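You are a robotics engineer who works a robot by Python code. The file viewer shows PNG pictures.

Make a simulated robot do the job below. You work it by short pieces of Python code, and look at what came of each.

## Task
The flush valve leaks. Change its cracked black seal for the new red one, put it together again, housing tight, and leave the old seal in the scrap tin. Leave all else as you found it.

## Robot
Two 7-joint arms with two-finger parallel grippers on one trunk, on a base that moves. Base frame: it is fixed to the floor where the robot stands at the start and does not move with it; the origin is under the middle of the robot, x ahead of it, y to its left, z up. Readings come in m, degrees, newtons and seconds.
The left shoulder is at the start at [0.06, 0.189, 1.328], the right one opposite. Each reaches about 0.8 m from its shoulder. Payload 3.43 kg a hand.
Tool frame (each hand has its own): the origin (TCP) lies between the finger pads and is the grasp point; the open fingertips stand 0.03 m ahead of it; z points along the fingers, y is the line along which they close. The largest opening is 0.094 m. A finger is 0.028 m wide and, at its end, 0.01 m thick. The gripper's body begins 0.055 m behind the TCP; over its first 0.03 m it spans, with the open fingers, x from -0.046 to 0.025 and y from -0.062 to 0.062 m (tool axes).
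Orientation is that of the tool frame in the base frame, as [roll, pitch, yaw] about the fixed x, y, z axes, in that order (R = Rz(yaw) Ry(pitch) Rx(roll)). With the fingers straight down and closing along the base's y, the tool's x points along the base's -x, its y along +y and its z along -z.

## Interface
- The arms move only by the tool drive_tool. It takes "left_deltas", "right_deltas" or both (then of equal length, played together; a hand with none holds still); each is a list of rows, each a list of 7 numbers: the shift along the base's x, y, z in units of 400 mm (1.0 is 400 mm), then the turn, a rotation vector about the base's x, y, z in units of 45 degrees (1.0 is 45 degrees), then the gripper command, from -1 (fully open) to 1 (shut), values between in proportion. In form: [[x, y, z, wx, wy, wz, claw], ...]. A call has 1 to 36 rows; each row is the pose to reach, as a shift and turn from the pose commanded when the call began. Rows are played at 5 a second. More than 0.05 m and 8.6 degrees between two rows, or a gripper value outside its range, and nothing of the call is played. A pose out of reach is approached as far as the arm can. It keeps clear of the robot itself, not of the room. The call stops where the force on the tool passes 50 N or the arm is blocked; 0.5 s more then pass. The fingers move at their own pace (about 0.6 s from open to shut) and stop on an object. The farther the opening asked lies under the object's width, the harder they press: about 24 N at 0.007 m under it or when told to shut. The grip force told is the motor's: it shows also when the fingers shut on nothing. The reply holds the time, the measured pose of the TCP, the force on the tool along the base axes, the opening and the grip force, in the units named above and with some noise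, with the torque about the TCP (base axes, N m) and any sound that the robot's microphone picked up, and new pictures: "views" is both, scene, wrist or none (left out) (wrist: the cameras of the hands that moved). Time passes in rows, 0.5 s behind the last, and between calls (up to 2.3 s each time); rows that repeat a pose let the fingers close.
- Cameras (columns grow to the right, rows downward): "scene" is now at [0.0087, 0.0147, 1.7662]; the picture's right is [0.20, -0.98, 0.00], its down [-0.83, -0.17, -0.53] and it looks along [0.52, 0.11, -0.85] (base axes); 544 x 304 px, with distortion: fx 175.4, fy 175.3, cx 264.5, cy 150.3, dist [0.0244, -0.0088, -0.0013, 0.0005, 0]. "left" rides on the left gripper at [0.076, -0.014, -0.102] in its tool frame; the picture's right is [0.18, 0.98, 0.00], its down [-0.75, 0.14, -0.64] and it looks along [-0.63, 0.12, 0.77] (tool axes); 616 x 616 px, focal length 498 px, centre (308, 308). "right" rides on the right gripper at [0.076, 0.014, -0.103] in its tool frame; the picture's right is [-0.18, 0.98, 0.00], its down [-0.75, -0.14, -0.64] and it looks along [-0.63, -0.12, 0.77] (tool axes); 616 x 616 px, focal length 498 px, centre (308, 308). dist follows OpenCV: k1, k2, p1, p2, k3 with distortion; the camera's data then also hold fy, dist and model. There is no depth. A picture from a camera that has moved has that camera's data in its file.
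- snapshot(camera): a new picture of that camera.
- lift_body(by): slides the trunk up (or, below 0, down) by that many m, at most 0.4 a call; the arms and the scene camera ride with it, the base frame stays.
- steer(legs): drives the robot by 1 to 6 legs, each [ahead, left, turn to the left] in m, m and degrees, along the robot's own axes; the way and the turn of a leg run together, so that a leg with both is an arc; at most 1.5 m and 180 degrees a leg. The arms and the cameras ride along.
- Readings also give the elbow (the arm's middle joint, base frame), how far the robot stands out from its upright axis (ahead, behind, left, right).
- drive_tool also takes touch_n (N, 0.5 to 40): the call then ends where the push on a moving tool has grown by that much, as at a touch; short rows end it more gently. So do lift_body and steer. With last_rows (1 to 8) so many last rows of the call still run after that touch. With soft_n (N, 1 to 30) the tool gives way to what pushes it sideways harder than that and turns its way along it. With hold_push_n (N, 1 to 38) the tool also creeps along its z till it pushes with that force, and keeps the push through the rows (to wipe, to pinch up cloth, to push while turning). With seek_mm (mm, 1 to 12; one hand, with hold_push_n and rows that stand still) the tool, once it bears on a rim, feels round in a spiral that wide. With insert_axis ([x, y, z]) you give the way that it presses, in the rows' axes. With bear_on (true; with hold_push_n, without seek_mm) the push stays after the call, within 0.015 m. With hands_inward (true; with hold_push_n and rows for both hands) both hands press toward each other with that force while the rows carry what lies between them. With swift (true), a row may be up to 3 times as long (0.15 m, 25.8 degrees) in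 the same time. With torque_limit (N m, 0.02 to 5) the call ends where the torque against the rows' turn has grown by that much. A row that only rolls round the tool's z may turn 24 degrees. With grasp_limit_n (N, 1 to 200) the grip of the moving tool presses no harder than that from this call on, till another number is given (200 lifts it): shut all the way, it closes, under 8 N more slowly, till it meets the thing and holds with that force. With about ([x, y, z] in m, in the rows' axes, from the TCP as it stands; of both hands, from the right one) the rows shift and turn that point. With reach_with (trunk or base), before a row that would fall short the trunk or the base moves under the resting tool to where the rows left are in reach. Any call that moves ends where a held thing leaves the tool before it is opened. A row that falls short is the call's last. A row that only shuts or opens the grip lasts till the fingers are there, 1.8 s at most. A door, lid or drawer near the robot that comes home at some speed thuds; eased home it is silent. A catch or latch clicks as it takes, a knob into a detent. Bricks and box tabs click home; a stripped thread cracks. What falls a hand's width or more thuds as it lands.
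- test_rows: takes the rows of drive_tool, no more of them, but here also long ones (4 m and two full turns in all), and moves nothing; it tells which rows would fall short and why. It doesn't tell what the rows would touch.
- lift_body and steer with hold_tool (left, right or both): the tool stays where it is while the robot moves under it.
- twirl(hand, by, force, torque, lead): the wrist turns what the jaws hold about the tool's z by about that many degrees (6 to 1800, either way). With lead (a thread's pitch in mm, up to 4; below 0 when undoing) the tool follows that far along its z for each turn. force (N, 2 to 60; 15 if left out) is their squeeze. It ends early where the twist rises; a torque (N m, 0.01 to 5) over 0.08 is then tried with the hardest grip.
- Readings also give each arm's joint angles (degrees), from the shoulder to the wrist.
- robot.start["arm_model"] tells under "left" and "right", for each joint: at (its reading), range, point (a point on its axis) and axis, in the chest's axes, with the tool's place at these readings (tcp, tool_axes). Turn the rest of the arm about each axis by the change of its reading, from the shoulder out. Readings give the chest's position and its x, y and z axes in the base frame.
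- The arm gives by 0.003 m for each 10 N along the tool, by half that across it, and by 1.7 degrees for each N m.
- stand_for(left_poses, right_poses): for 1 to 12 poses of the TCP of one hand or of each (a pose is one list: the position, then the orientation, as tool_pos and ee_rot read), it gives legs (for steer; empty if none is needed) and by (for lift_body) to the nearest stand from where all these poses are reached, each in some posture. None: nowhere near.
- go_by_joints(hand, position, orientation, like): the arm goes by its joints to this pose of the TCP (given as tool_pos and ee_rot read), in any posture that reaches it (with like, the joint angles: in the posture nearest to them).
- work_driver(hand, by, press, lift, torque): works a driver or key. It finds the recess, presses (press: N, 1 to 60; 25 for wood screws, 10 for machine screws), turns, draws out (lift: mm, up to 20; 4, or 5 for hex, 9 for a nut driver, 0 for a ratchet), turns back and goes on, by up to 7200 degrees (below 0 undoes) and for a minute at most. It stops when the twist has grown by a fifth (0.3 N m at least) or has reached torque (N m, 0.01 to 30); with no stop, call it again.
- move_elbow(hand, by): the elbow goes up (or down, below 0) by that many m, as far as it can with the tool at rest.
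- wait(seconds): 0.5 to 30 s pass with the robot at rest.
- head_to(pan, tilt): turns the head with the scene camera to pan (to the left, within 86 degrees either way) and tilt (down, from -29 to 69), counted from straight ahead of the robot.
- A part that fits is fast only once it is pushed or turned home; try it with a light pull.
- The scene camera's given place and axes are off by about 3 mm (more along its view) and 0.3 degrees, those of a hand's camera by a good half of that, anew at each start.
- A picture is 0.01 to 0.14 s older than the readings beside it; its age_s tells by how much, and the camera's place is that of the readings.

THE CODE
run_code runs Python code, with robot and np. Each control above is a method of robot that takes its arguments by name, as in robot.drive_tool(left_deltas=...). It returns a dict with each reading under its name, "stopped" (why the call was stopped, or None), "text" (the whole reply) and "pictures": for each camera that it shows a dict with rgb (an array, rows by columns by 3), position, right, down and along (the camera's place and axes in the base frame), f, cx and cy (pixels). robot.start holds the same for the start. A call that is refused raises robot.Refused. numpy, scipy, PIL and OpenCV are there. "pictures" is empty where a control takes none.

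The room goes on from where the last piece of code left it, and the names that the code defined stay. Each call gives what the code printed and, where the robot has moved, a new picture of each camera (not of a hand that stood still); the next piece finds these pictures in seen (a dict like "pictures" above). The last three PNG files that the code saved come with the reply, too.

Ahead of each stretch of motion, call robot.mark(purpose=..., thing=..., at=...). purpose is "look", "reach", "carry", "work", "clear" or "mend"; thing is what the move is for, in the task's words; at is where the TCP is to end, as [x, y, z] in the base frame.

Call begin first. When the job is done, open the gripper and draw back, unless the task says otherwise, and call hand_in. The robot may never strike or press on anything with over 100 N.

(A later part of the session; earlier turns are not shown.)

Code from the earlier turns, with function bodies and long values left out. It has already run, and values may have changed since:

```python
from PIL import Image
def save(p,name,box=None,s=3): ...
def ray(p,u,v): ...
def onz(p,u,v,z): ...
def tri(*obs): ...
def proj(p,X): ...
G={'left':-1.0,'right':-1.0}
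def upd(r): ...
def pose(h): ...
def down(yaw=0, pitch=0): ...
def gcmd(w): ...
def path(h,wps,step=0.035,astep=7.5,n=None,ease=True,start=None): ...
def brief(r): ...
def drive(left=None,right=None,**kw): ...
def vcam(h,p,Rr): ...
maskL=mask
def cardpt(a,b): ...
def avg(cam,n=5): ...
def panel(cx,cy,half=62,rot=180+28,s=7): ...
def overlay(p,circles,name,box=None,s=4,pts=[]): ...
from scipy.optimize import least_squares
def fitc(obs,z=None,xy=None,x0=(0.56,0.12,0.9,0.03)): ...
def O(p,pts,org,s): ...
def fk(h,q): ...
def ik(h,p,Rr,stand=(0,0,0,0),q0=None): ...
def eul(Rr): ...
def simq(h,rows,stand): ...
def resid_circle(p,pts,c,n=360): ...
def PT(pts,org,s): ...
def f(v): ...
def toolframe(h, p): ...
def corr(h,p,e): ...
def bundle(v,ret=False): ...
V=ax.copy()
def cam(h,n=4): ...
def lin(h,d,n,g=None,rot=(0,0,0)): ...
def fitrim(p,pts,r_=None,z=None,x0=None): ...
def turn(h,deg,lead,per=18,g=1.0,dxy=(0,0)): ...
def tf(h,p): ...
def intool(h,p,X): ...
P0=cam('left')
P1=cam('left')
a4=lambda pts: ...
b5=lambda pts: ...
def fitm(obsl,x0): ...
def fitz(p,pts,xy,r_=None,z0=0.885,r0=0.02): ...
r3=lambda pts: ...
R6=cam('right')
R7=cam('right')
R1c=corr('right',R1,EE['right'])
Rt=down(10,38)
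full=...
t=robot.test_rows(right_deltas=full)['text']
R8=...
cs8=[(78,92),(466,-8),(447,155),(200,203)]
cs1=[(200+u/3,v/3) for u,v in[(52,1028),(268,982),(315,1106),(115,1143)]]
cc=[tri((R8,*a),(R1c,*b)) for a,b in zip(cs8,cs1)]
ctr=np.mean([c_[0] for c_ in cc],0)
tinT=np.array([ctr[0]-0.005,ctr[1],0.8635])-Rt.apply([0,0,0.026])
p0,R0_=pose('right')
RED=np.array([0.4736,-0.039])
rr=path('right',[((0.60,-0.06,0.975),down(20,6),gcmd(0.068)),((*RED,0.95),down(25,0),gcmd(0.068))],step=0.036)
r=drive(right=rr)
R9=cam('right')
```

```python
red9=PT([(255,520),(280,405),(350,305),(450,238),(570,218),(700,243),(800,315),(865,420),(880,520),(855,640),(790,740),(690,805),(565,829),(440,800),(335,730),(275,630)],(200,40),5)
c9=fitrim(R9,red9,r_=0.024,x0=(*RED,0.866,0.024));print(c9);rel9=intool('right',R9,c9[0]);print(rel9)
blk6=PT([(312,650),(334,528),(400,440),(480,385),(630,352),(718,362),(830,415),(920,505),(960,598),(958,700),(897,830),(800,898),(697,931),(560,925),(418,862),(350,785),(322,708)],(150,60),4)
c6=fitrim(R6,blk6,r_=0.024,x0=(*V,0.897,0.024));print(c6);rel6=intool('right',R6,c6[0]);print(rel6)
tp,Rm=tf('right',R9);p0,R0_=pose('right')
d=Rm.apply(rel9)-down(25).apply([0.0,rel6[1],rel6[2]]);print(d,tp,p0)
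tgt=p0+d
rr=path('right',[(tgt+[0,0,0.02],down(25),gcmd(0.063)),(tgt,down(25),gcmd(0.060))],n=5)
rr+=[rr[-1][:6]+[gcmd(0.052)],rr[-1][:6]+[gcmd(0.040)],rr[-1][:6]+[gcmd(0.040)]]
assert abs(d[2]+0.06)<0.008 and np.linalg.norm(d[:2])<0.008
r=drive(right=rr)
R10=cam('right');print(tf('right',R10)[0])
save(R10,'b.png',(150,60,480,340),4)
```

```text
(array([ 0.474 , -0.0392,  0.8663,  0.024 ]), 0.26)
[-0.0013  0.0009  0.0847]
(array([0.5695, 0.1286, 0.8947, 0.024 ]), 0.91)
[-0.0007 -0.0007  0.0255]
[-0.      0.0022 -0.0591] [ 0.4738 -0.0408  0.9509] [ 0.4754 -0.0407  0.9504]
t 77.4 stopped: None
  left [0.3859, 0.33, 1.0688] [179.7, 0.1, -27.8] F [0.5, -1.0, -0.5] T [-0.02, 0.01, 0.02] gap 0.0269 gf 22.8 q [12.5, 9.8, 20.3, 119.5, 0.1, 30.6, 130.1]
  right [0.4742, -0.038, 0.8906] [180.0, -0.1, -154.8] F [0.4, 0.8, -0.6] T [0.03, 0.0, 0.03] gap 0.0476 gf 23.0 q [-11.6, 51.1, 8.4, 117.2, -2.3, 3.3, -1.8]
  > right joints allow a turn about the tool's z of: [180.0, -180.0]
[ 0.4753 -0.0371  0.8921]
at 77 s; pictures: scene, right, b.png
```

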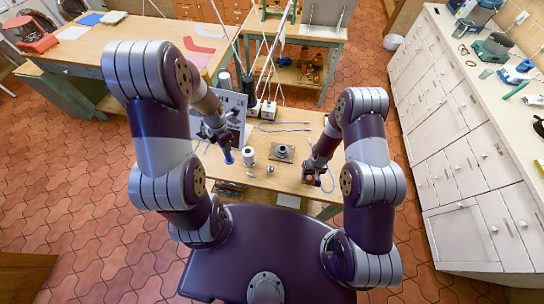

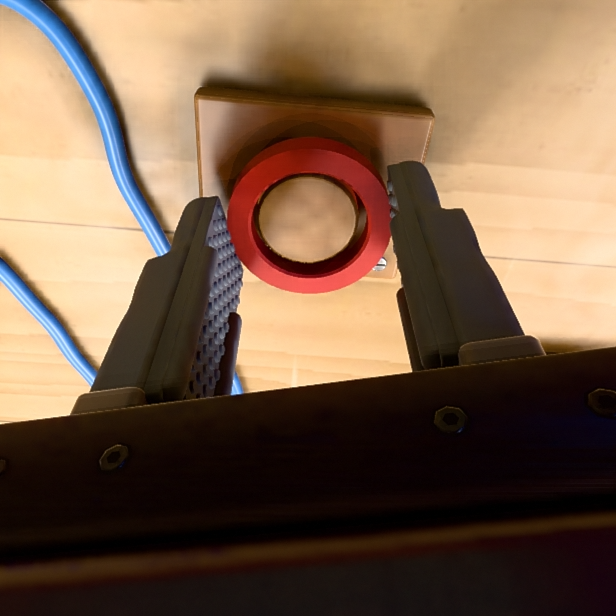

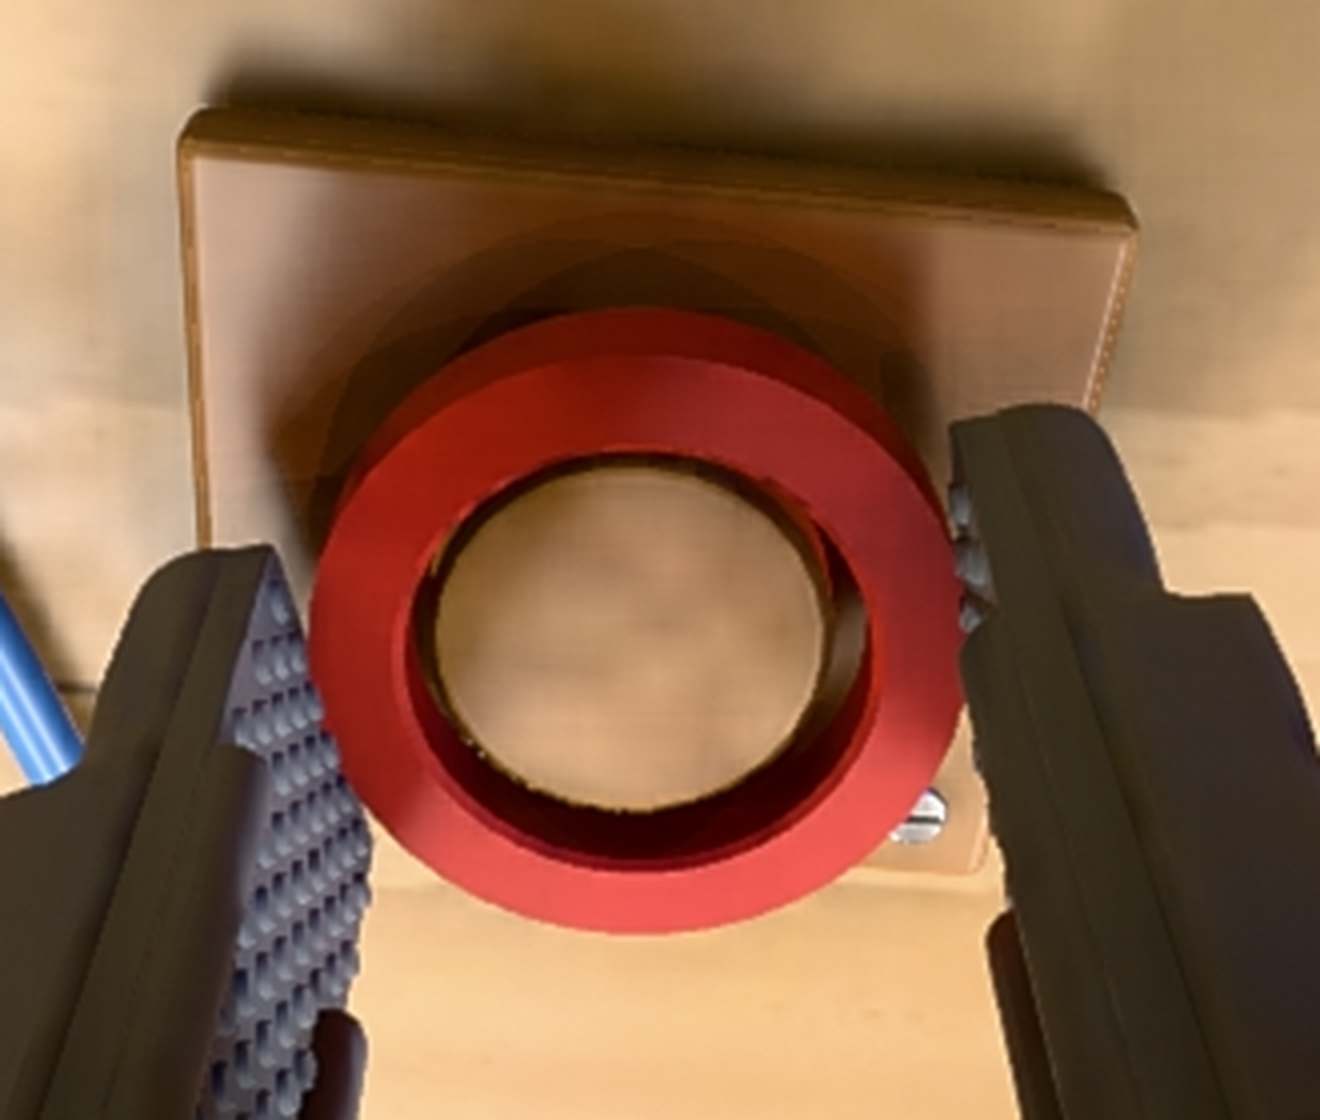

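```python
p0,R0_=pose('right')
rr=path('right',[(p0+[0,0,0.012],down(25)),(p0+[0,0,0.035],),((0.50,0.01,0.955),),((0.56,0.114,0.96),),((0.5678,0.1286,0.942),)],step=0.026)
print(len(rr),robot.test_rows(right_deltas=rr)['text'])
robot.mark(purpose='carry',thing='new red seal',at=[0.568,0.1286,0.92])
r=drive(right=rr)
R11=cam('right');print(tf('right',R11)[0])
Image.fromarray(np.hstack([R7['rgb'][:320,170:450],R11['rgb'][:320,170:450]])).resize((1680,960),Image.LANCZOS).save('a.png')
```

```text
11 every row is in reach
t 80.1 stopped: None
  left [0.3856, 0.331, 1.0695] [179.7, 0.1, -27.8] F [0.1, -0.3, -0.2] T [-0.01, -0.01, 0.03] gap 0.0269 gf 22.9 q [12.5, 9.7, 20.3, 119.6, 0.1, 30.6, 130.0]
  right [0.5674, 0.133, 0.9421] [-179.9, -0.1, -154.8] F [0.0, 0.2, 0.2] T [-0.01, -0.04, 0.0] gap 0.0471 gf 23.9 q [-26.2, 63.3, -4.6, 82.9, -0.2, 38.5, 10.7]
  > right joints allow a turn about the tool's z of: [160.0, -180.0]
[0.5667 0.1332 0.9431]
at 80 s; pictures: scene, right, a.png
```

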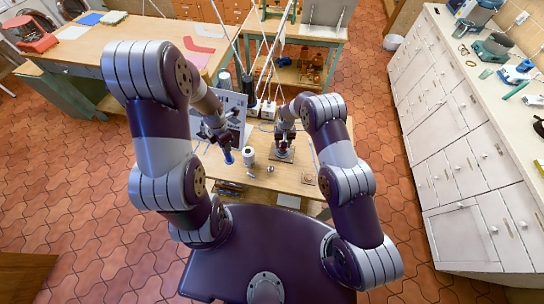

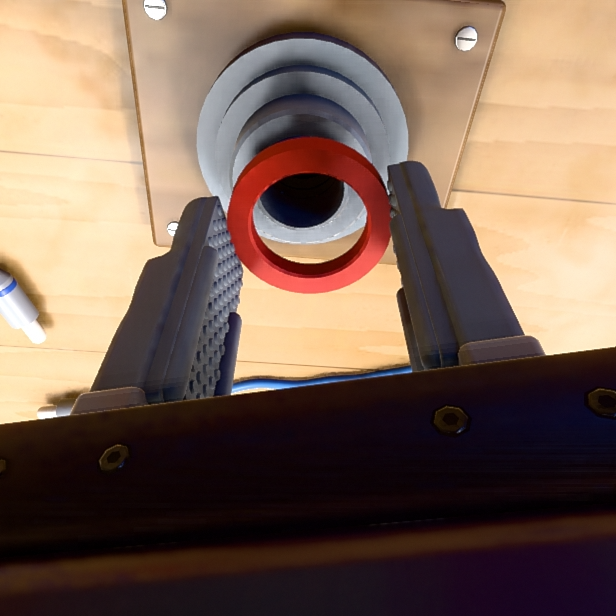

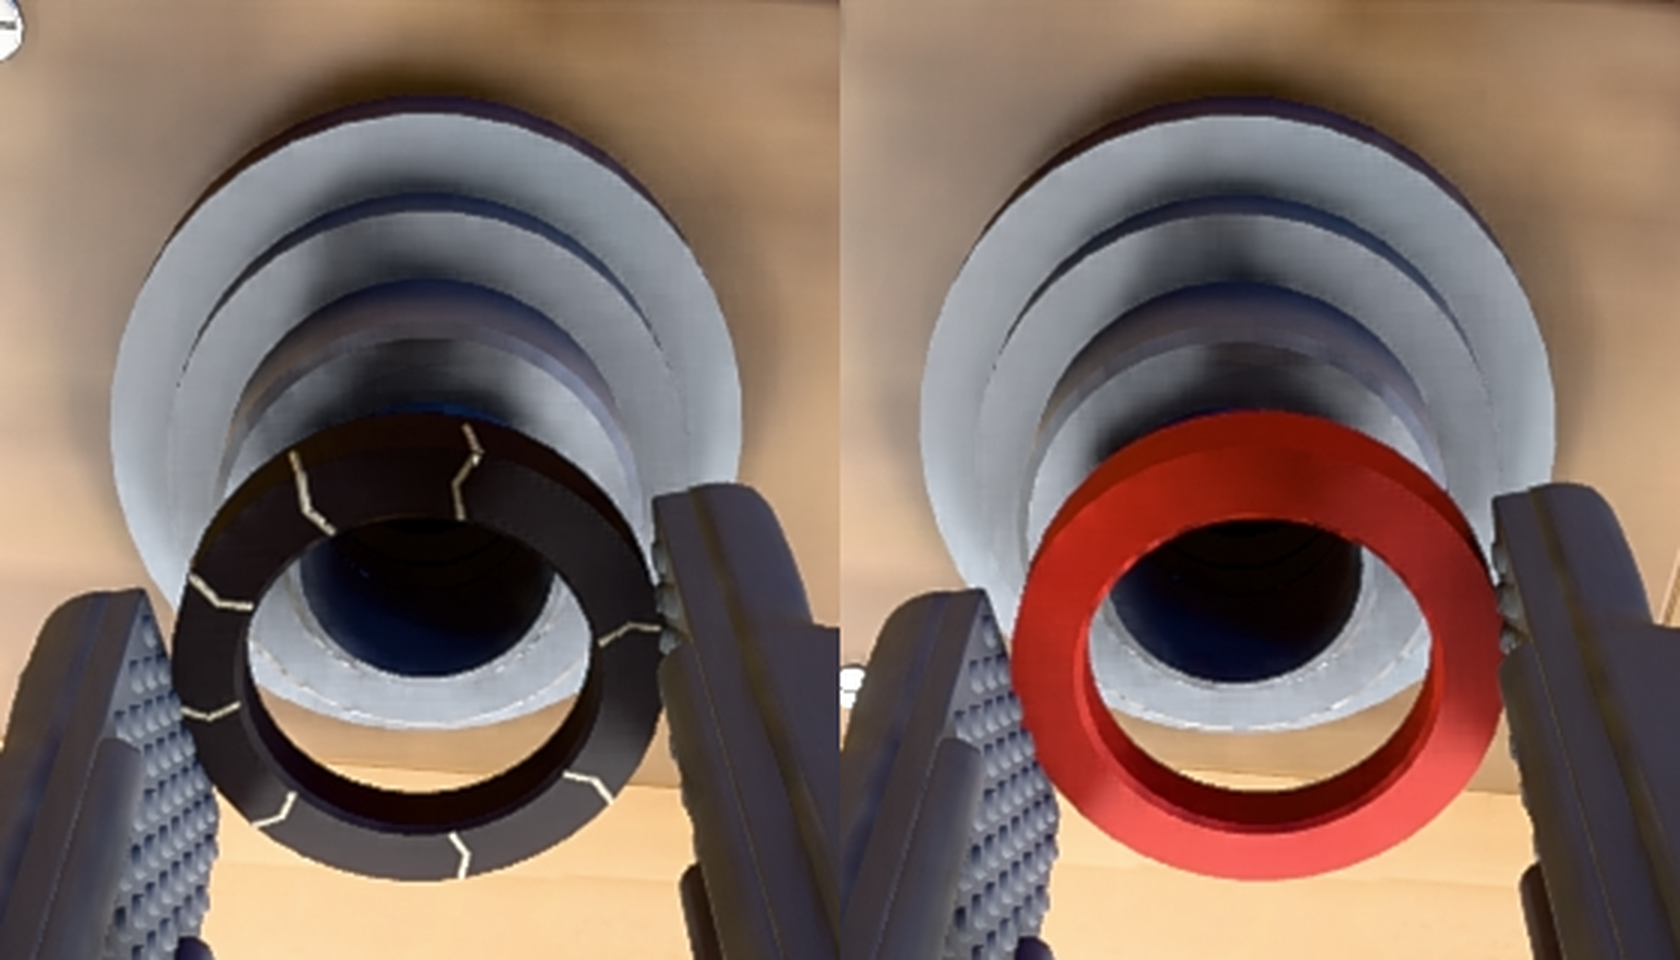

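```python
r=drive(right=lin('right',(0.0008,-0.003,-0.0135),3))
R12=cam('right');print(tf('right',R12)[0])
save(R12,'b.png',(150,20,480,340),4)
```

```text
t 81.7 stopped: None
  left [0.3857, 0.3311, 1.0695] [179.7, 0.1, -27.8] F [-1.1, -0.2, -0.4] T [0.03, -0.06, -0.01] gap 0.0269 gf 23.1 q [12.5, 9.8, 20.3, 119.6, 0.1, 30.6, 130.0]
  right [0.5677, 0.1273, 0.9286] [180.0, -0.1, -154.8] F [0.3, -1.0, 0.5] T [0.0, 0.04, 0.0] gap 0.0471 gf 24.1 q [-25.6, 64.5, -3.9, 82.5, -0.2, 36.9, 10.1]
  > right joints allow a turn about the tool's z of: [160.0, -180.0]
[0.567  0.1275 0.9292]
at 82 s; pictures: scene, right, b.png
```

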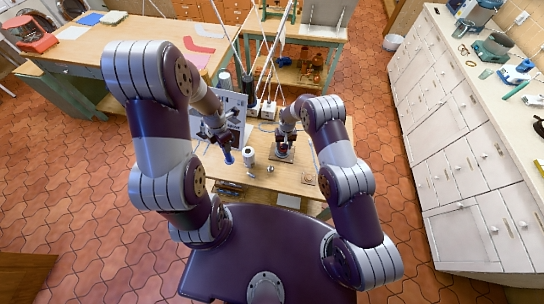

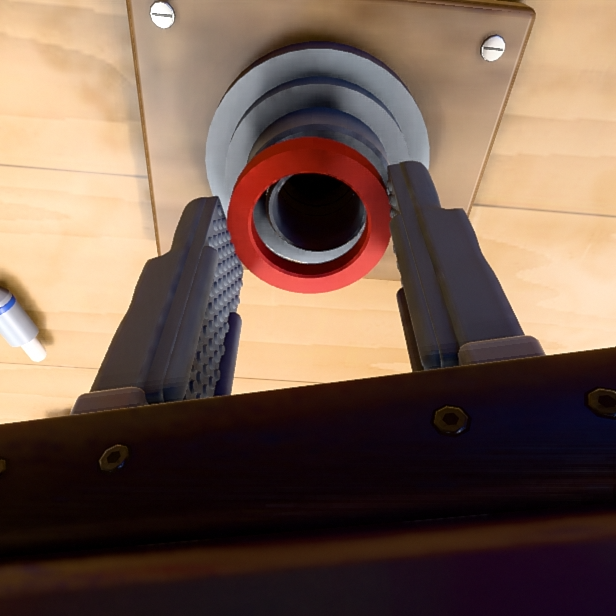

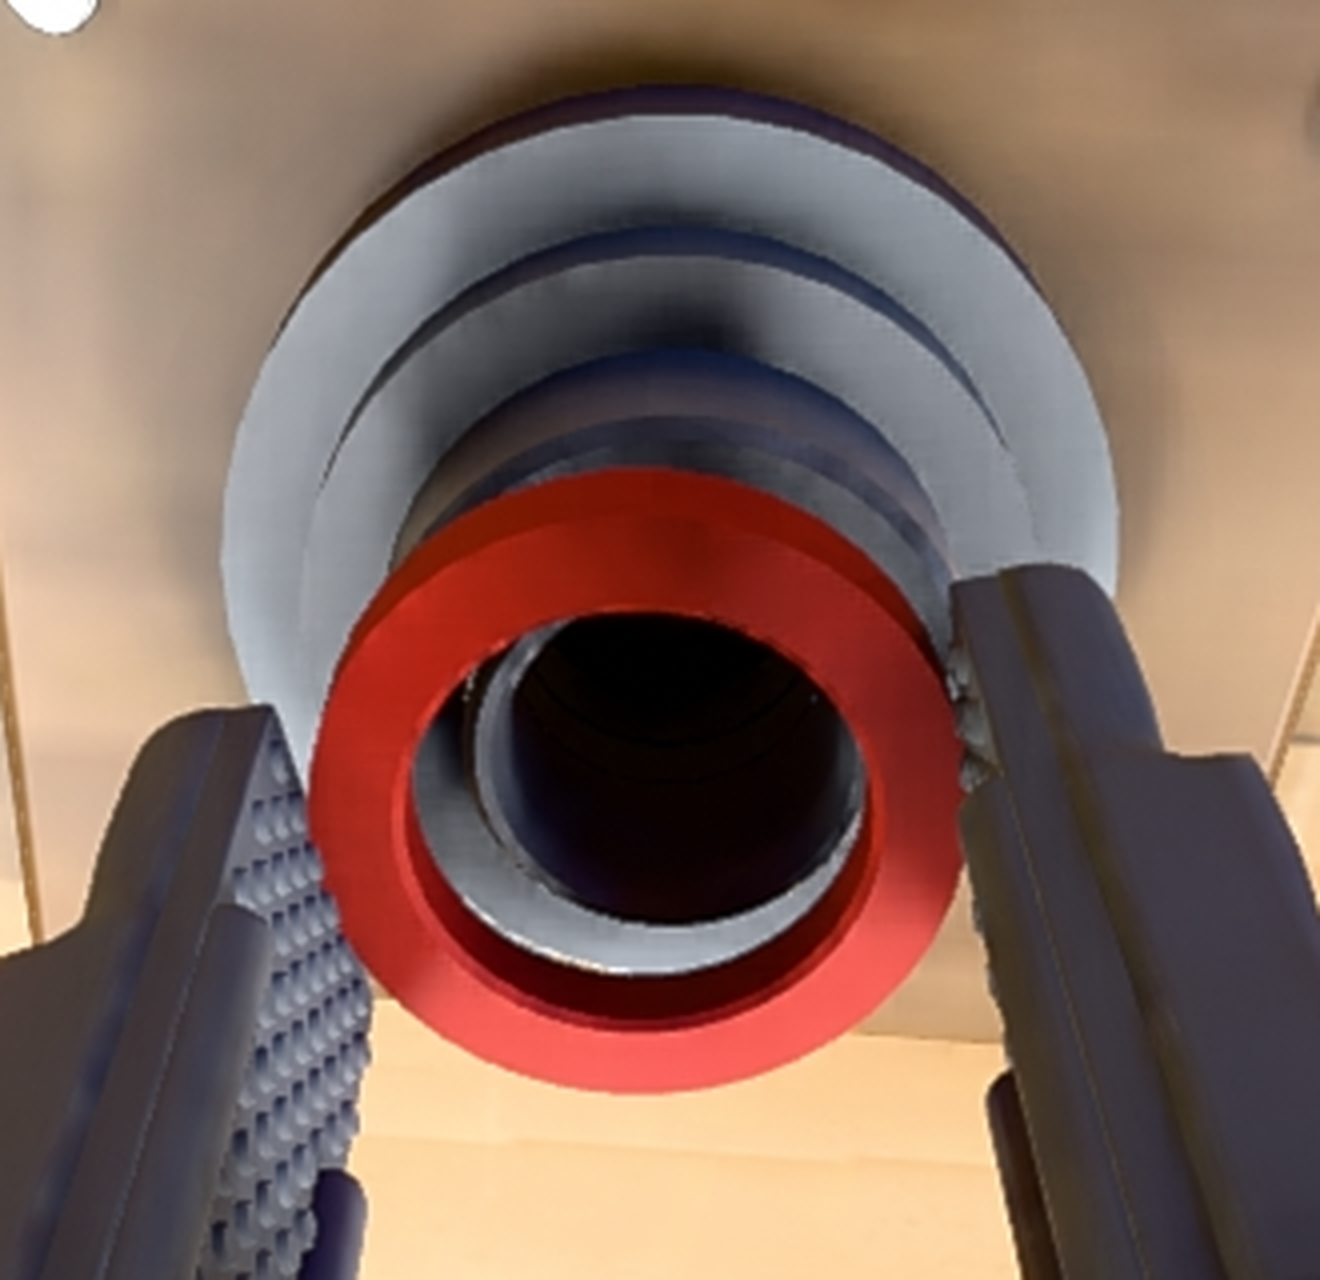

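```python
f12=PT([(221,560),(240,420),(320,285),(450,175),(560,128),(680,115),(830,142),(960,215),(1060,330),(1112,470),(1117,560),(245,690)],(150,20),4)
cf=fitrim(R12,f12,r_=0.0398,x0=(*V,0.864,0.04));print(cf,intool('right',R12,cf[0]))
f6=PT([(177,420),(195,290),(270,160),(380,55),(900,35),(1010,140),(1085,255),(1113,390),(195,530)],(150,60),4)
cf6=fitrim(R6,f6,r_=0.0398,x0=(*V,0.864,0.04));print(cf6,intool('right',R6,cf6[0]))
col6=fitrim(R6,PT([(440,640),(470,545),(550,478),(650,455),(760,480),(835,550),(861,640),(830,740),(750,805),(650,826),(540,795),(470,730)],(150,60),4),r_=0.0158,x0=(*V,0.894,0.016));print(col6,intool('right',R6,col6[0]))
```

```text
(array([0.5685, 0.13  , 0.862 , 0.0398]), 0.41) [-0.0024  0.0018  0.0672]
(array([0.5696, 0.1295, 0.8618, 0.0398]), 0.76) [-0.0012  0.      0.0584]
(array([0.57  , 0.1298, 0.8901, 0.0158]), 0.34) [-0.0017  0.0003  0.0301]
at 82 s; pictures: none, as the robot has not moved
```

```python
g=G['right']
rows=[[0.0003/.4,0.001/.4,-0.001/.4,0,0,0,g],[0.0006/.4,0.0021/.4,-0.002/.4,0,0,0,g]]+[[0.0006/.4,0.0021/.4,-z/.4,0,0,0,g] for z in(0.004,0.006,0.008,0.010,0.012)]
r=drive(right=rows,touch_n=3)
R13=cam('right');print(tf('right',R13)[0])
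Image.fromarray(np.hstack([R6['rgb'][:320,170:450],R13['rgb'][:320,170:450]])).resize((1680,960),Image.LANCZOS).save('a.png')
```

```text
t 83.8 stopped: stopped in row 7 (right hand): the force on the tool changed by as much as was asked; the commanded pose now lies on the row's line, as far along as the tool got
  left [0.3856, 0.3313, 1.0694] [179.7, 0.1, -27.8] F [0.8, -0.5, -0.3] T [-0.01, -0.02, 0.02] gap 0.0269 gf 22.7 q [12.5, 9.8, 20.3, 119.5, 0.1, 30.6, 130.1]
  right [0.5697, 0.1286, 0.9196] [180.0, -0.1, -154.8] F [-0.6, 1.2, -0.4] T [0.02, 0.03, -0.02] gap 0.0471 gf 23.5 q [-25.8, 66.2, -3.7, 80.9, -0.2, 36.7, 10.2]
  > right joints allow a turn about the tool's z of: [160.0, -180.0]
  > stopped in row 7 (right hand): the force on the tool changed by as much as was asked; the commanded pose now lies on the row's line, as far along as the tool got
[0.5691 0.1294 0.9203]
at 84 s; pictures: scene, right, a.png
```

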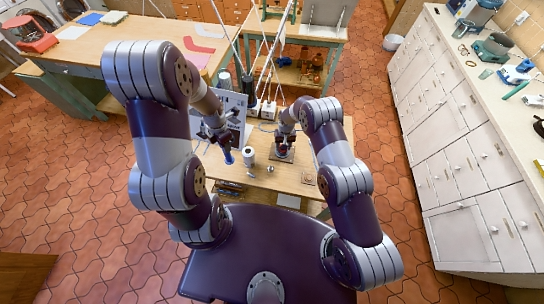

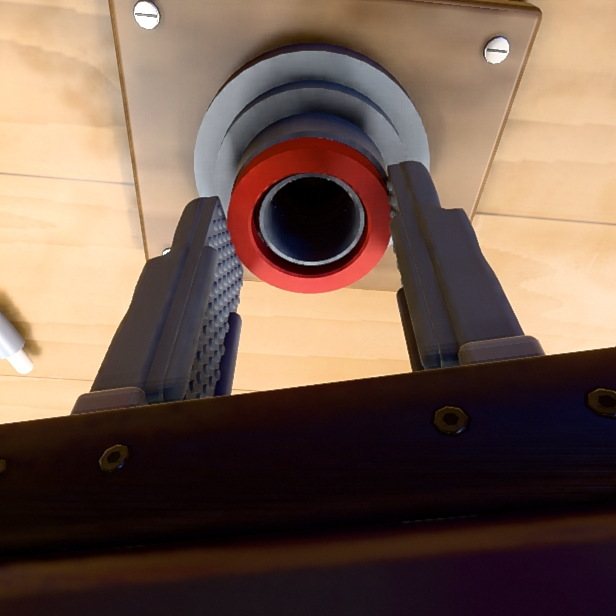

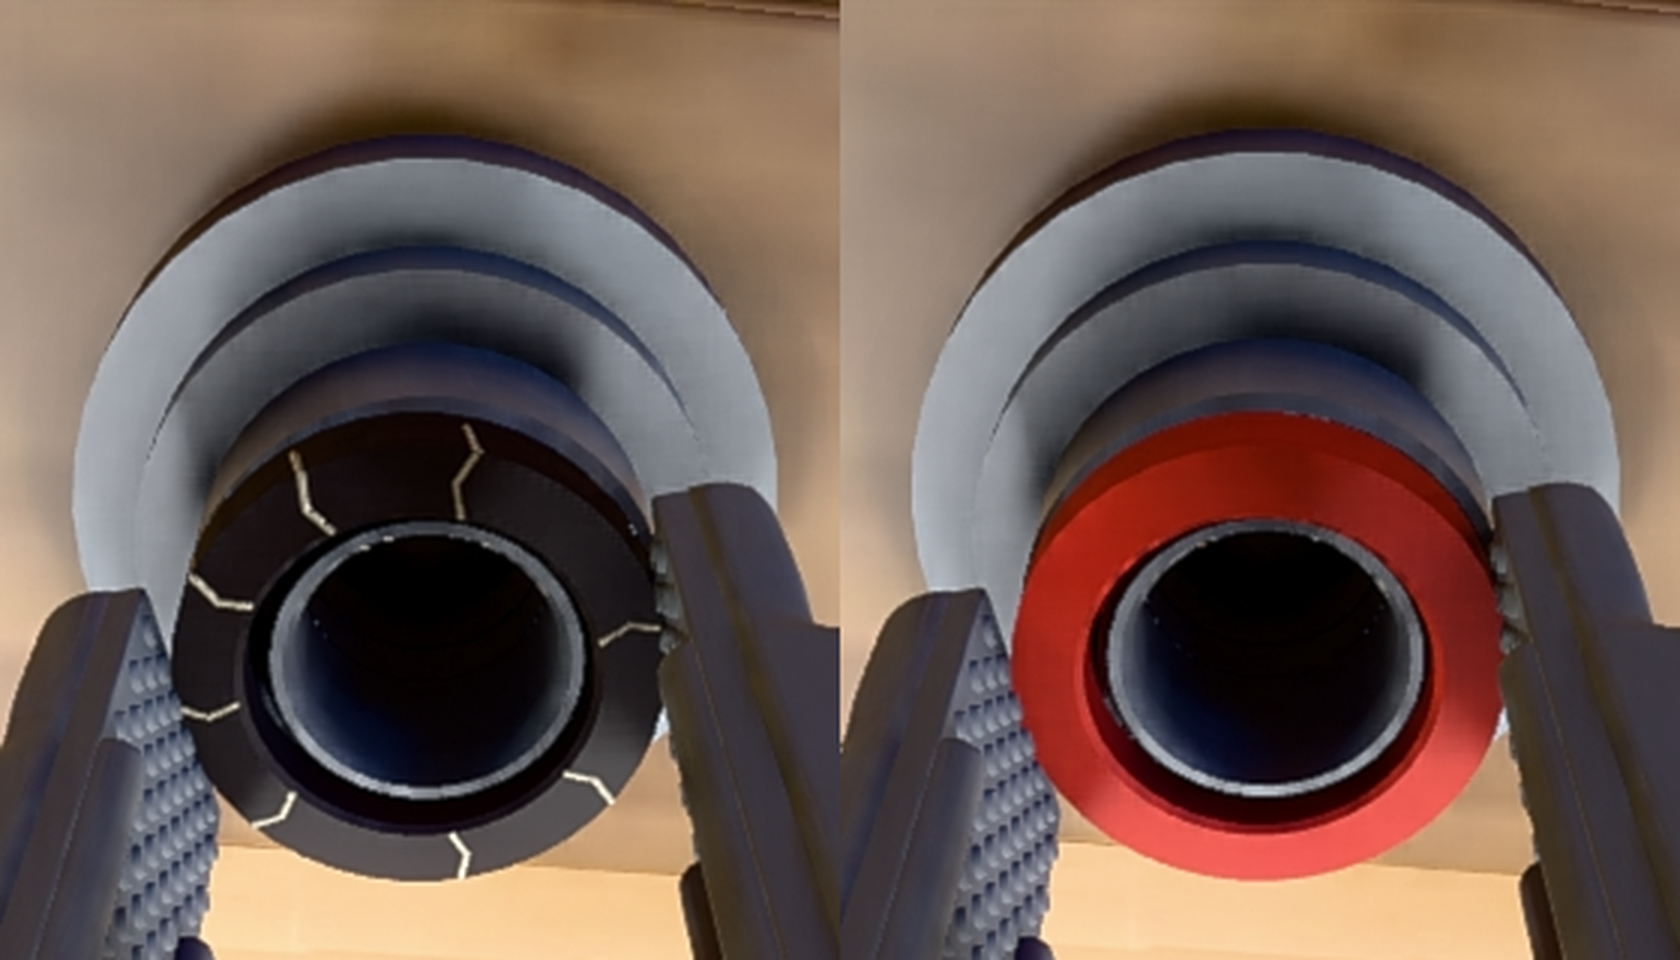

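```python
maskR=maskL[:,::-1]
vp=np.array([[V[0]+dx,V[1]+dy,z] for z in np.linspace(0.86,1.06,6) for dx,dy in((0.026,-0.014),(-0.026,0.014))])
res=[]
for x in(0.42,0.46,0.5):
  for y in(-0.08,-0.12,-0.16):
    for yaw in range(30,90,10):
      for pit in(0,10,20,30):
        c=vcam('right',(x,y,1.13),down(yaw,pit));X=vp-c['position']
        u=308+498*(X@c['right'])/(X@c['along']);v=308+498*(X@c['down'])/(X@c['along'])
        ok=(u>0)&(u<615)&(v>0)&(v<615);vis=ok.copy();vis[ok]=maskR[v[ok].astype(int),u[ok].astype(int)]==0
        if vis.mean()>0.9: res.append((x,y,yaw,pit,round(vis.mean(),2)))
print(res)
st=(0.078,0.0215,9.7,-0.113)
p0,R0_=pose('right')
G['right']=gcmd(0.062)
rr=path('right',[(p0+[0,0,0.035],down(27)),((0.53,0.04,0.99),down(42,12)),((0.46,-0.10,1.01),down(60,28),-1)],step=0.033)
simq('right',rr,st)
print(robot.test_rows(right_deltas=rr)['text'])
```

```text
[(0.42, -0.08, 40, 20, np.float64(0.92)), (0.42, -0.08, 40, 30, np.float64(0.92)), (0.42, -0.08, 50, 30, np.float64(1.0)), (0.42, -0.08, 60, 30, np.float64(1.0)), (0.42, -0.08, 70, 30, np.float64(1.0)), (0.42, -0.08, 80, 20, np.float64(1.0)), (0.42, -0.08, 80, 30, np.float64(1.0)), (0.42, -0.12, 50, 30, np.float64(1.0)), (0.42, -0.12, 60, 30, np.float64(1.0)), (0.42, -0.12, 70, 30, np.float64(1.0)), (0.42, -0.12, 80, 30, np.float64(1.0)), (0.42, -0.16, 50, 30, np.float64(1.0)), (0.42, -0.16, 60, 30, np.float64(1.0)), (0.42, -0.16, 70, 30, np.float64(1.0)), (0.42, -0.16, 80, 30, np.float64(1.0)), (0.46, -0.08, 50, 20, np.float64(1.0)), (0.46, -0.08, 50, 30, np.float64(1.0)), (0.46, -0.08, 60, 20, np.float64(1.0)), (0.46, -0.08, 60, 30, np.float64(1.0)), (0.46, -0.08, 70, 20, np.float64(1.0)), (0.46, -0.08, 70, 30, np.float64(1.0)), (0.46, -0.08, 80, 20, np.float64(1.0)), (0.46, -0.08, 80, 30, np.float64(1.0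)), (0.46, -0.12, 60, 30, np.float64(1.0)), (0.46, -0.12, 70, 30, np.float64(1.0)), (0.46, -0.12, 80, 30, np.float64(1.0)), (0.46, -0.16, 60, 30, np.float64(1.0)), (0.46, -0.16, 70, 30, np.float64(1.0)), (0.46, -0.16, 80, 30, np.float64(1.0)), (0.5, -0.08, 60, 20, np.float64(1.0)), (0.5, -0.08, 60, 30, np.float64(1.0)), (0.5, -0.08, 70, 20, np.float64(1.0)), (0.5, -0.08, 70, 30, np.float64(1.0)), (0.5, -0.08, 80, 20, np.float64(1.0)), (0.5, -0.08, 80, 30, np.float64(1.0)), (0.5, -0.12, 60, 30, np.float64(0.92)), (0.5, -0.12, 70, 30, np.float64(1.0)), (0.5, -0.12, 80, 30, np.float64(1.0)), (0.5, -0.16, 70, 30, np.float64(1.0)), (0.5, -0.16, 80, 30, np.float64(1.0))]
0.0 [-26.  65.  -4.  82.   0.  37.   9.]
0.0 [-25.  60.  -4.  86.   0.  37.   7.]
0.0 [-23.  53.  -1.  96.   1.  28.   0.]
0.0 [-21.  46.   2. 105.   4.  19. -10.]
0.0 [-18.  39.   6. 112.  13.  12. -26.]
0.0 [-14.  23.  29. 106.  34.  10. -55.]
0.0 [ -9.   7.  52.  98.  48.  12. -76.]
0.0 [ -2.  -6.  66.  94.  55.  17. -92.]
0.0 [   5.  -16.   76.   93.   59.   22. -105.]
0.0 [  13.  -16.   73.   99.   67.   26. -124.]
0.0 [  16.  -16.   72.  101.   68.   28. -130.]
every row is in reach
at 84 s; pictures: scene
```

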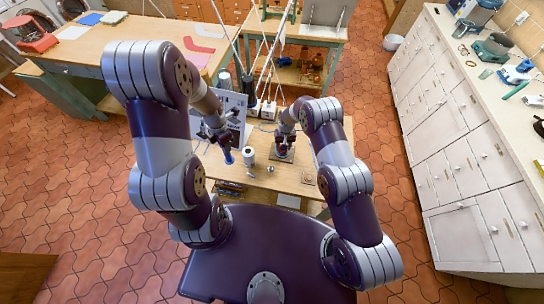

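```python
robot.mark(purpose='clear',thing='new red seal',at=[0.569,0.129,1.04])
r=drive(right=[[0]*6+[gcmd(0.056)],[0]*6+[gcmd(0.066)]])
r=upd(robot.lift_body(by=0.12));brief(r);print(r['chest position'])
R14=cam('right');save(R14,'a.png',(220,0,400,200),5)
rr=path('right',[((0.53,0.03,1.075),down(36,8)),((0.46,-0.09,1.10),down(54,24),-1)],step=0.033)
rl=[[0]*6+[G['left']]]*2+path('left',[((0.50,0.205,1.165),down(152)),((0.56,0.137,1.115),),((0.568,0.128,1.075),)],step=0.028)
n=max(len(rl),len(rr));print(robot.test_rows(left_deltas=rl+[rl[-1]]*(n-len(rl)),right_deltas=rr+[rr[-1]]*(n-len(rr)))['text'])
for i in range(n): print((pose('left')[0]+np.array(rl[min(i,len(rl)-1)][:3])*.4).round(3),(pose('right')[0]+np.array(rr[min(i,len(rr)-1)][:3])*.4).round(3))
```

```text
t 84.8 stopped: None
  left [0.3858, 0.3311, 1.0695] [179.7, 0.1, -27.8] F [0.0, -0.2, -1.0] T [-0.02, 0.01, 0.01] gap 0.0269 gf 22.1 q [12.5, 9.8, 20.3, 119.6, 0.1, 30.6, 130.0]
  right [0.5701, 0.1281, 0.9188] [-179.7, 0.3, -154.7] F [0.7, 0.3, 0.2] T [-0.02, -0.01, -0.04] gap 0.0661 gf 0.1 q [-25.7, 65.9, -3.6, 81.3, -0.4, 36.1, 10.4]
  > right joints allow a turn about the tool's z of: [160.0, -180.0]
t 86.9 stopped: None
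  left [0.3868, 0.3301, 1.1885] [179.7, 0.1, -27.8] F [1.0, 0.1, 0.3] T [-0.01, 0.01, -0.01] gap 0.0269 gf 21.9 q [12.4, 10.3, 18.8, 120.4, 0.1, 30.6, 130.1]
  right [0.5695, 0.1282, 1.0389] [-179.7, 0.3, -154.7] F [0.4, 0.7, 0.3] T [0.01, 0.03, -0.02] gap 0.0661 gf 0.0 q [-25.7, 65.3, -2.8, 81.0, -0.4, 36.1, 10.4]
[0.0802, 0.021, 1.3331]
every row is in reach
[0.387 0.33  1.188] [0.564 0.115 1.044]
[0.387 0.33  1.188] [0.553 0.087 1.054]
[0.393 0.324 1.187] [0.542 0.059 1.064]
[0.409 0.305 1.184] [0.53  0.031 1.075]
[0.428 0.285 1.18 ] [0.515 0.004 1.08 ]
[0.446 0.265 1.176] [ 0.499 -0.023  1.086]
[0.464 0.245 1.172] [ 0.483 -0.05   1.092]
[0.483 0.224 1.169] [ 0.467 -0.077  1.097]
[0.501 0.204 1.164] [ 0.46 -0.09  1.1 ]
[0.517 0.186 1.151] [ 0.46 -0.09  1.1 ]
[0.533 0.168 1.138] [ 0.46 -0.09  1.1 ]
[0.549 0.15  1.124] [ 0.46 -0.09  1.1 ]
[0.562 0.135 1.107] [ 0.46 -0.09  1.1 ]
[0.566 0.13  1.083] [ 0.46 -0.09  1.1 ]
[0.568 0.128 1.075] [ 0.46 -0.09  1.1 ]
at 87 s; pictures: scene, right, left, a.png
```

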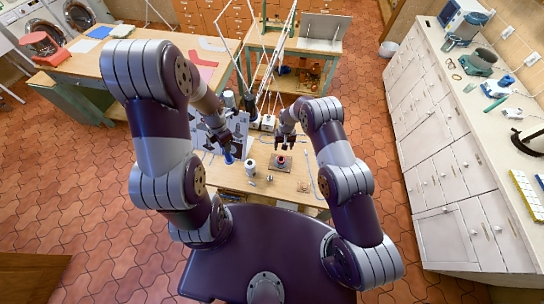

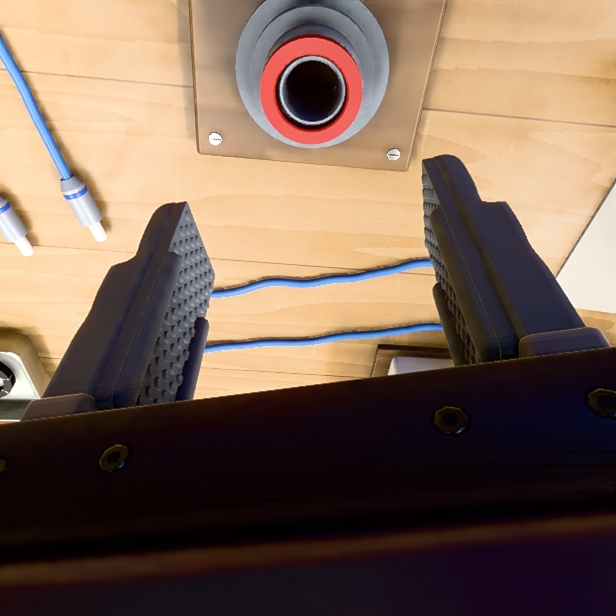

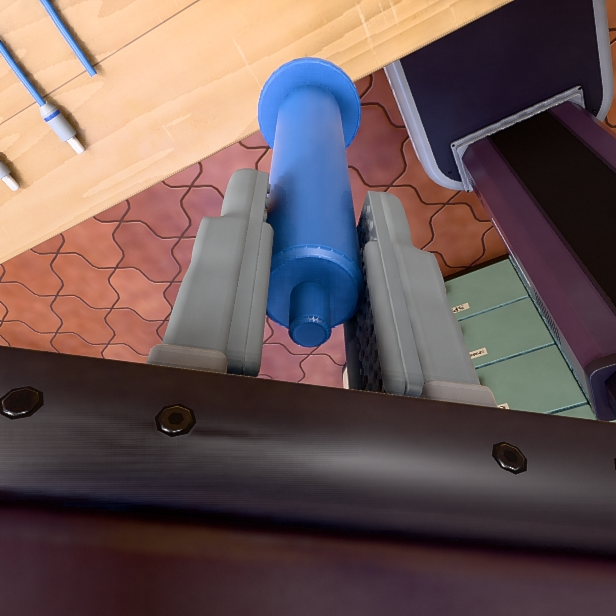

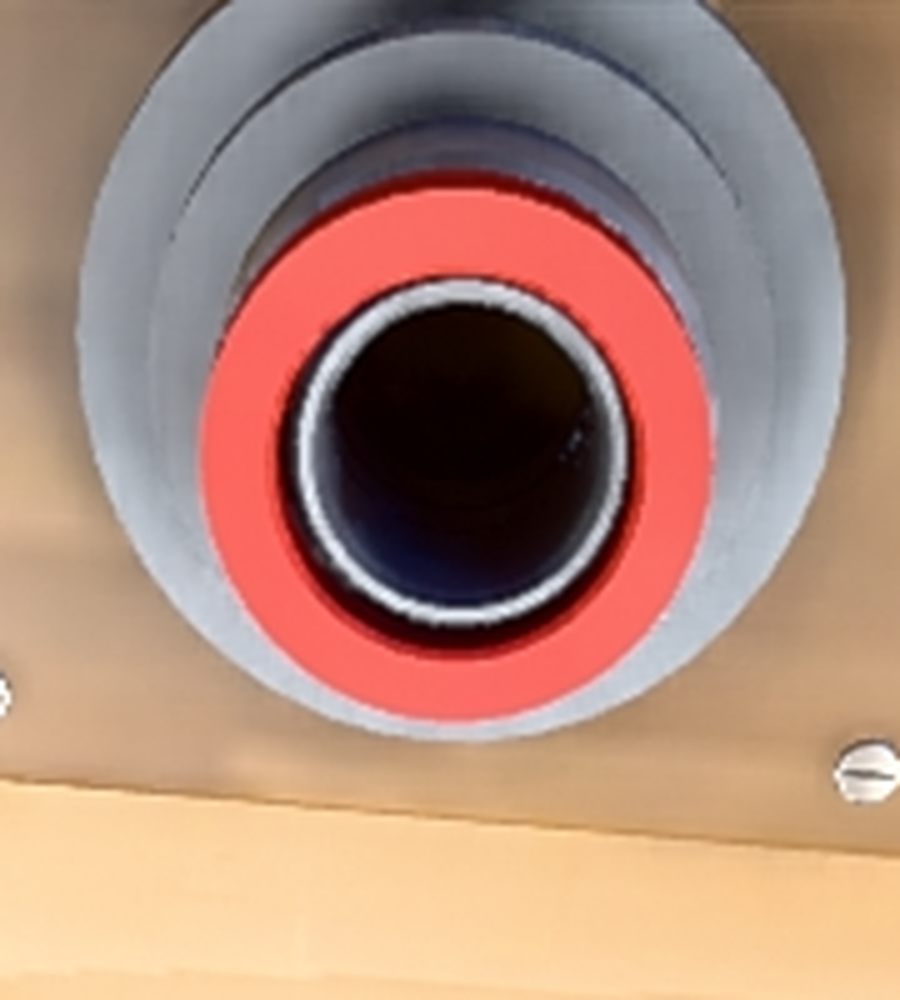

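```python
rl=[[0]*6+[G['left']]]*2+path('left',[((0.50,0.205,1.165),down(152)),((0.56,0.137,1.115),),((0.568,0.128,1.09),),((0.568,0.128,1.06),)],step=0.028)
robot.mark(purpose='carry',thing='flush valve plunger',at=[0.568,0.128,1.025])
r=drive(left=rl,right=rr)
P2=cam('left');R15=cam('right');print(tf('left',P2)[0],tf('left',P1)[0])
Image.fromarray(np.hstack([P1['rgb'][:200,190:430],P2['rgb'][:200,190:430]])).resize((1680,700),Image.LANCZOS).save('a.png')
save(R15,'b.png',(130,0,430,360),3)
```

```text
t 91.2 stopped: None
  left [0.5679, 0.1283, 1.0626] [-179.7, 0.1, -27.9] F [0.5, 0.6, 0.3] T [-0.02, -0.03, 0.02] gap 0.0269 gf 22.8 q [-20.5, 51.2, 14.2, 78.5, -0.5, 35.9, 163.4]
  right [0.4602, -0.089, 1.1007] [179.8, 23.8, -126.4] F [0.0, 0.1, -0.5] T [-0.01, -0.01, 0.02] gap 0.094 gf 0.1 q [9.4, -17.4, 79.8, 95.8, 70.5, 20.2, -120.1]
  > left joints allow a turn about the tool's z of: [330.0, -10.0]
  > right joints allow a turn about the tool's z of: [350.0, -50.0]
[0.5679 0.1262 1.061 ] [0.5668 0.1265 1.0552]
at 91 s; pictures: scene, right, left, a.png, b.png
```

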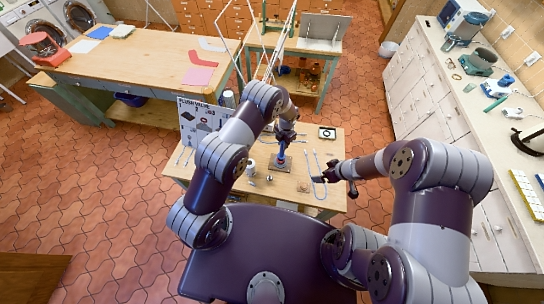

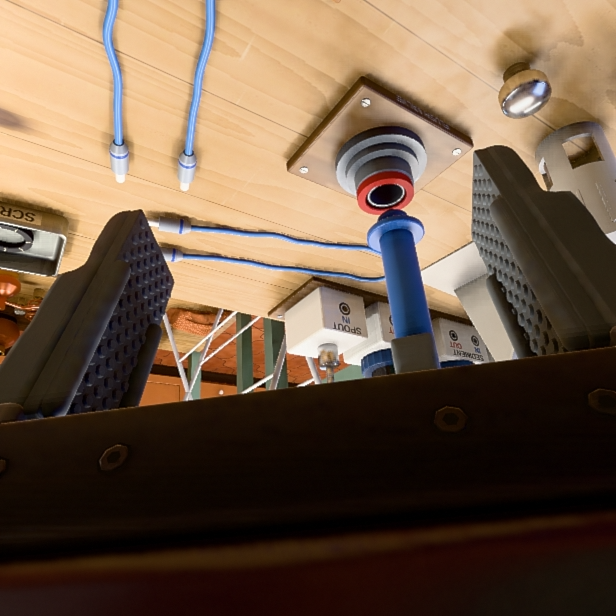

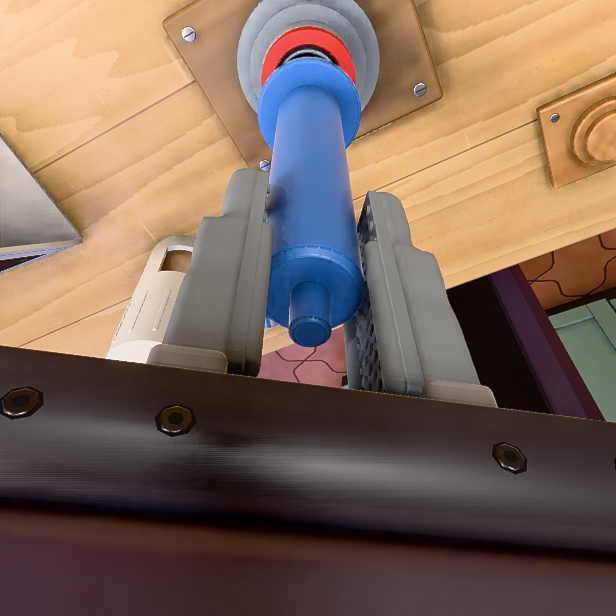

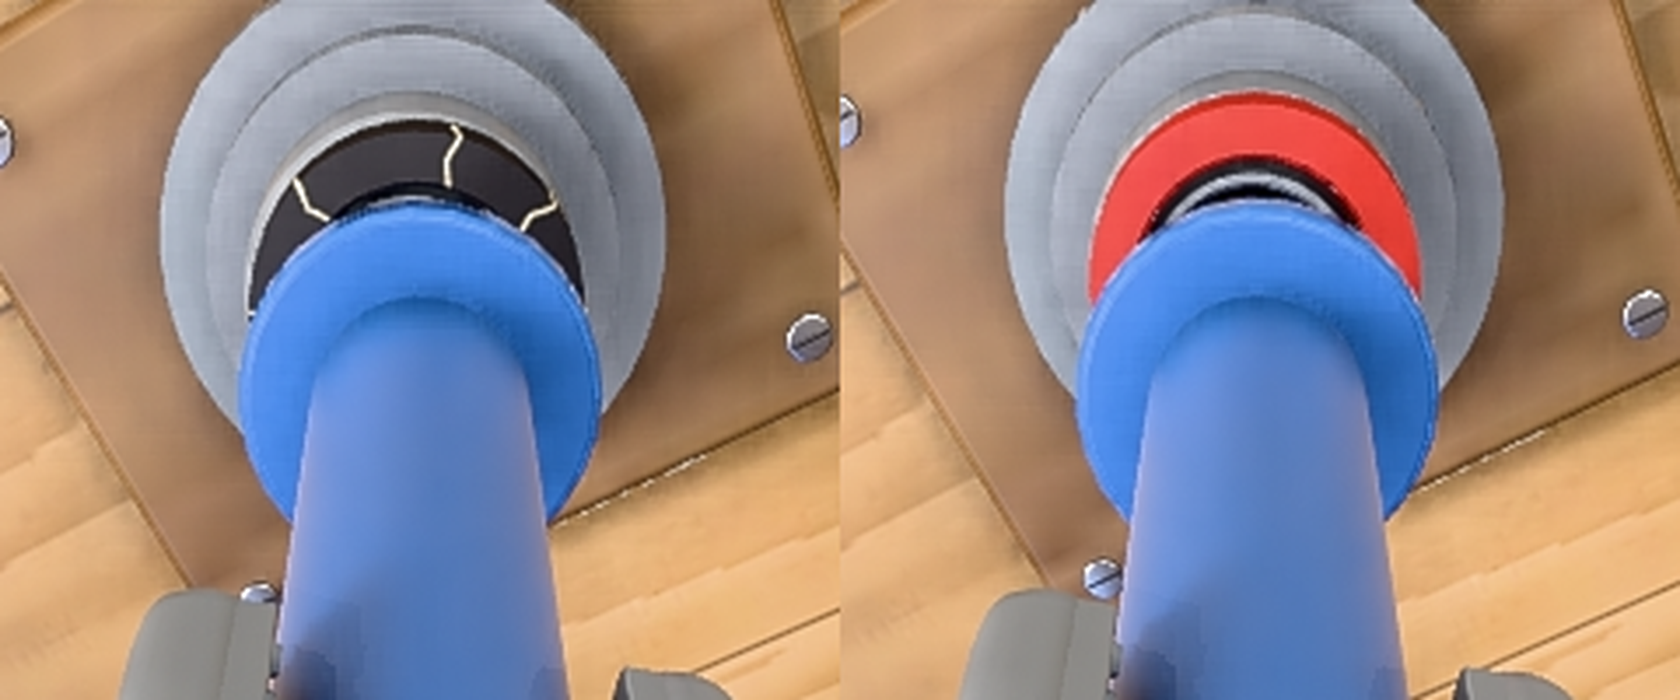

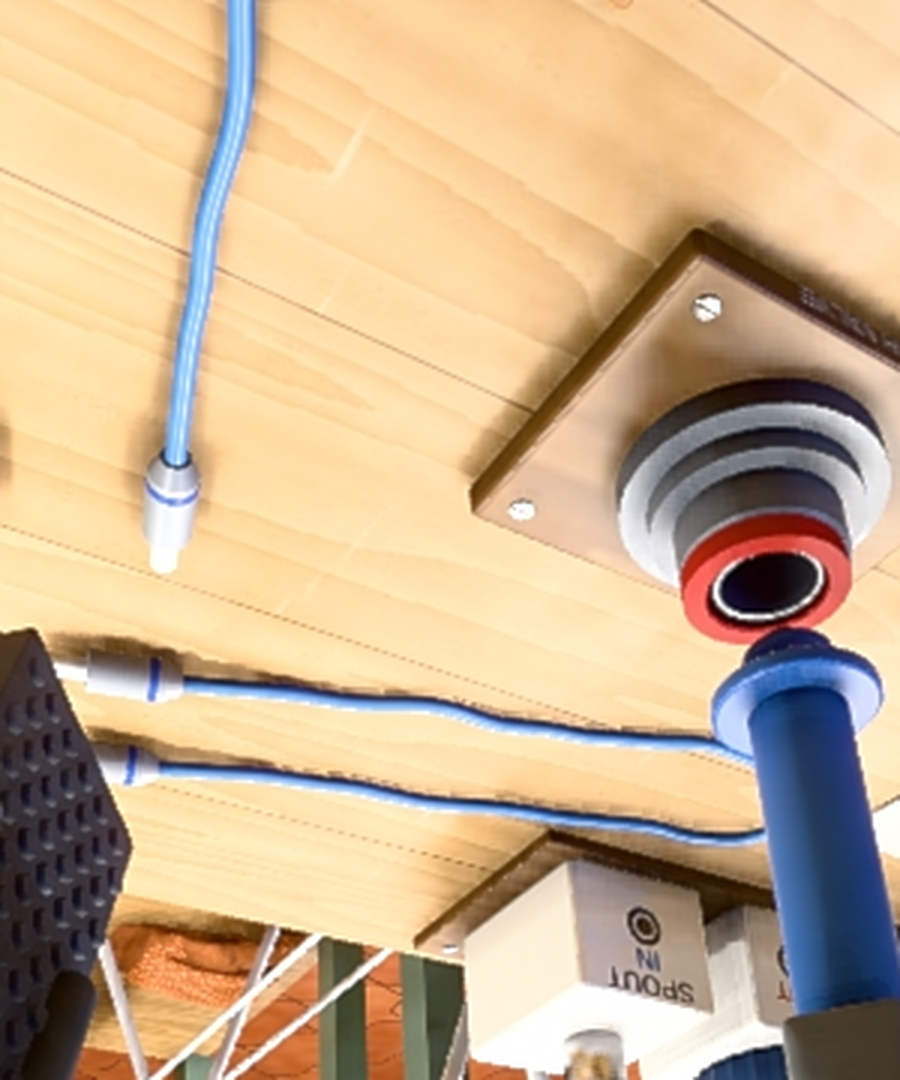

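```python
def blob(p,u,v,rad=7):
    im=p['rgb'].astype(float);u0,v0=int(round(u)),int(round(v))
    sub=im[v0-rad-3:v0+rad+4,u0-rad-3:u0+rad+4];w=(sub[...,2]/(sub[...,0]+1))>0.88
    yy,xx=np.nonzero(w);return np.array([xx.mean()+u0-rad-3+0.5,yy.mean()+v0-rad-3+0.5]),len(xx)
def relshift(pa,pb,uva,uvb,z=0.8555,h='left'):
    # where the same screws lie, relative to the tool, in picture a and b: returns the shift (world) that brings b's hand to a's place
    Xs=[onz(pa,*blob(pa,*u)[0],z) for u in uva];ub=[blob(pb,*u)[0] for u in uvb]
    s=least_squares(lambda d:np.concatenate([proj(pb,X+d)-u for X,u in zip(Xs,ub)]),np.zeros(3),x_scale=0.001)
    return tf(h,pa)[0]+s.x-tf(h,pb)[0],np.abs(s.fun).max()
print(relshift(P0,P2,[(178,54),(432,114)],[(188,34),(420,89.5)]))
print(relshift(P1,P2,[(186,40.5),(421.5,96.5)],[(188,34),(420,89.5)]))
```

```text
(array([ 0.0011,  0.0003, -0.0356]), np.float64(0.20352524047373777))
(array([ 0.0008, -0.0013, -0.0062]), np.float64(0.3703950941405765))
at 91 s; pictures: none, as the robot has not moved
```

```python
g=G['left']
rows=[[0.001/.4,0,-z/.4,0,0,0,g] for z in(0.005,0.010,0.015,0.020,0.025,0.029,0.032,0.035,0.038,0.041)]
r=drive(left=rows,touch_n=3)
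P3=cam('left');R16=cam('right')
print(relshift(P0,P3,[(178,54),(432,114)],[(178,54),(432,114)]))
Image.fromarray(np.hstack([P0['rgb'][:200,190:430],P3['rgb'][:200,190:430]])).resize((1680,700),Image.LANCZOS).save('a.png')
save(R16,'b.png',(310,100,470,260),6)
```

```text
t 93.8 stopped: stopped in row 10 (left hand): the force on the tool changed by as much as was asked; the commanded pose now lies on the row's line, as far along as the tool got
  left [0.5684, 0.128, 1.0246] [-179.7, 0.1, -27.9] F [0.4, 0.7, 0.0] T [0.03, -0.02, 0.02] gap 0.0269 gf 22.3 q [-20.4, 56.1, 15.2, 75.5, -0.5, 33.0, 163.4]
  right [0.4601, -0.089, 1.1009] [179.8, 23.8, -126.4] F [0.0, 0.5, 0.1] T [0.0, -0.03, 0.01] gap 0.094 gf 0.1 q [9.4, -17.4, 79.7, 95.9, 70.4, 20.2, -120.1]
  > left joints allow a turn about the tool's z of: [330.0, -10.0]
  > stopped in row 10 (left hand): the force on the tool changed by as much as was asked; the commanded pose now lies on the row's line, as far along as the tool got
(array([ 0.0001, -0.0001,  0.    ]), np.float64(0.2773608734319737))
at 94 s; pictures: scene, left, a.png, b.png
```

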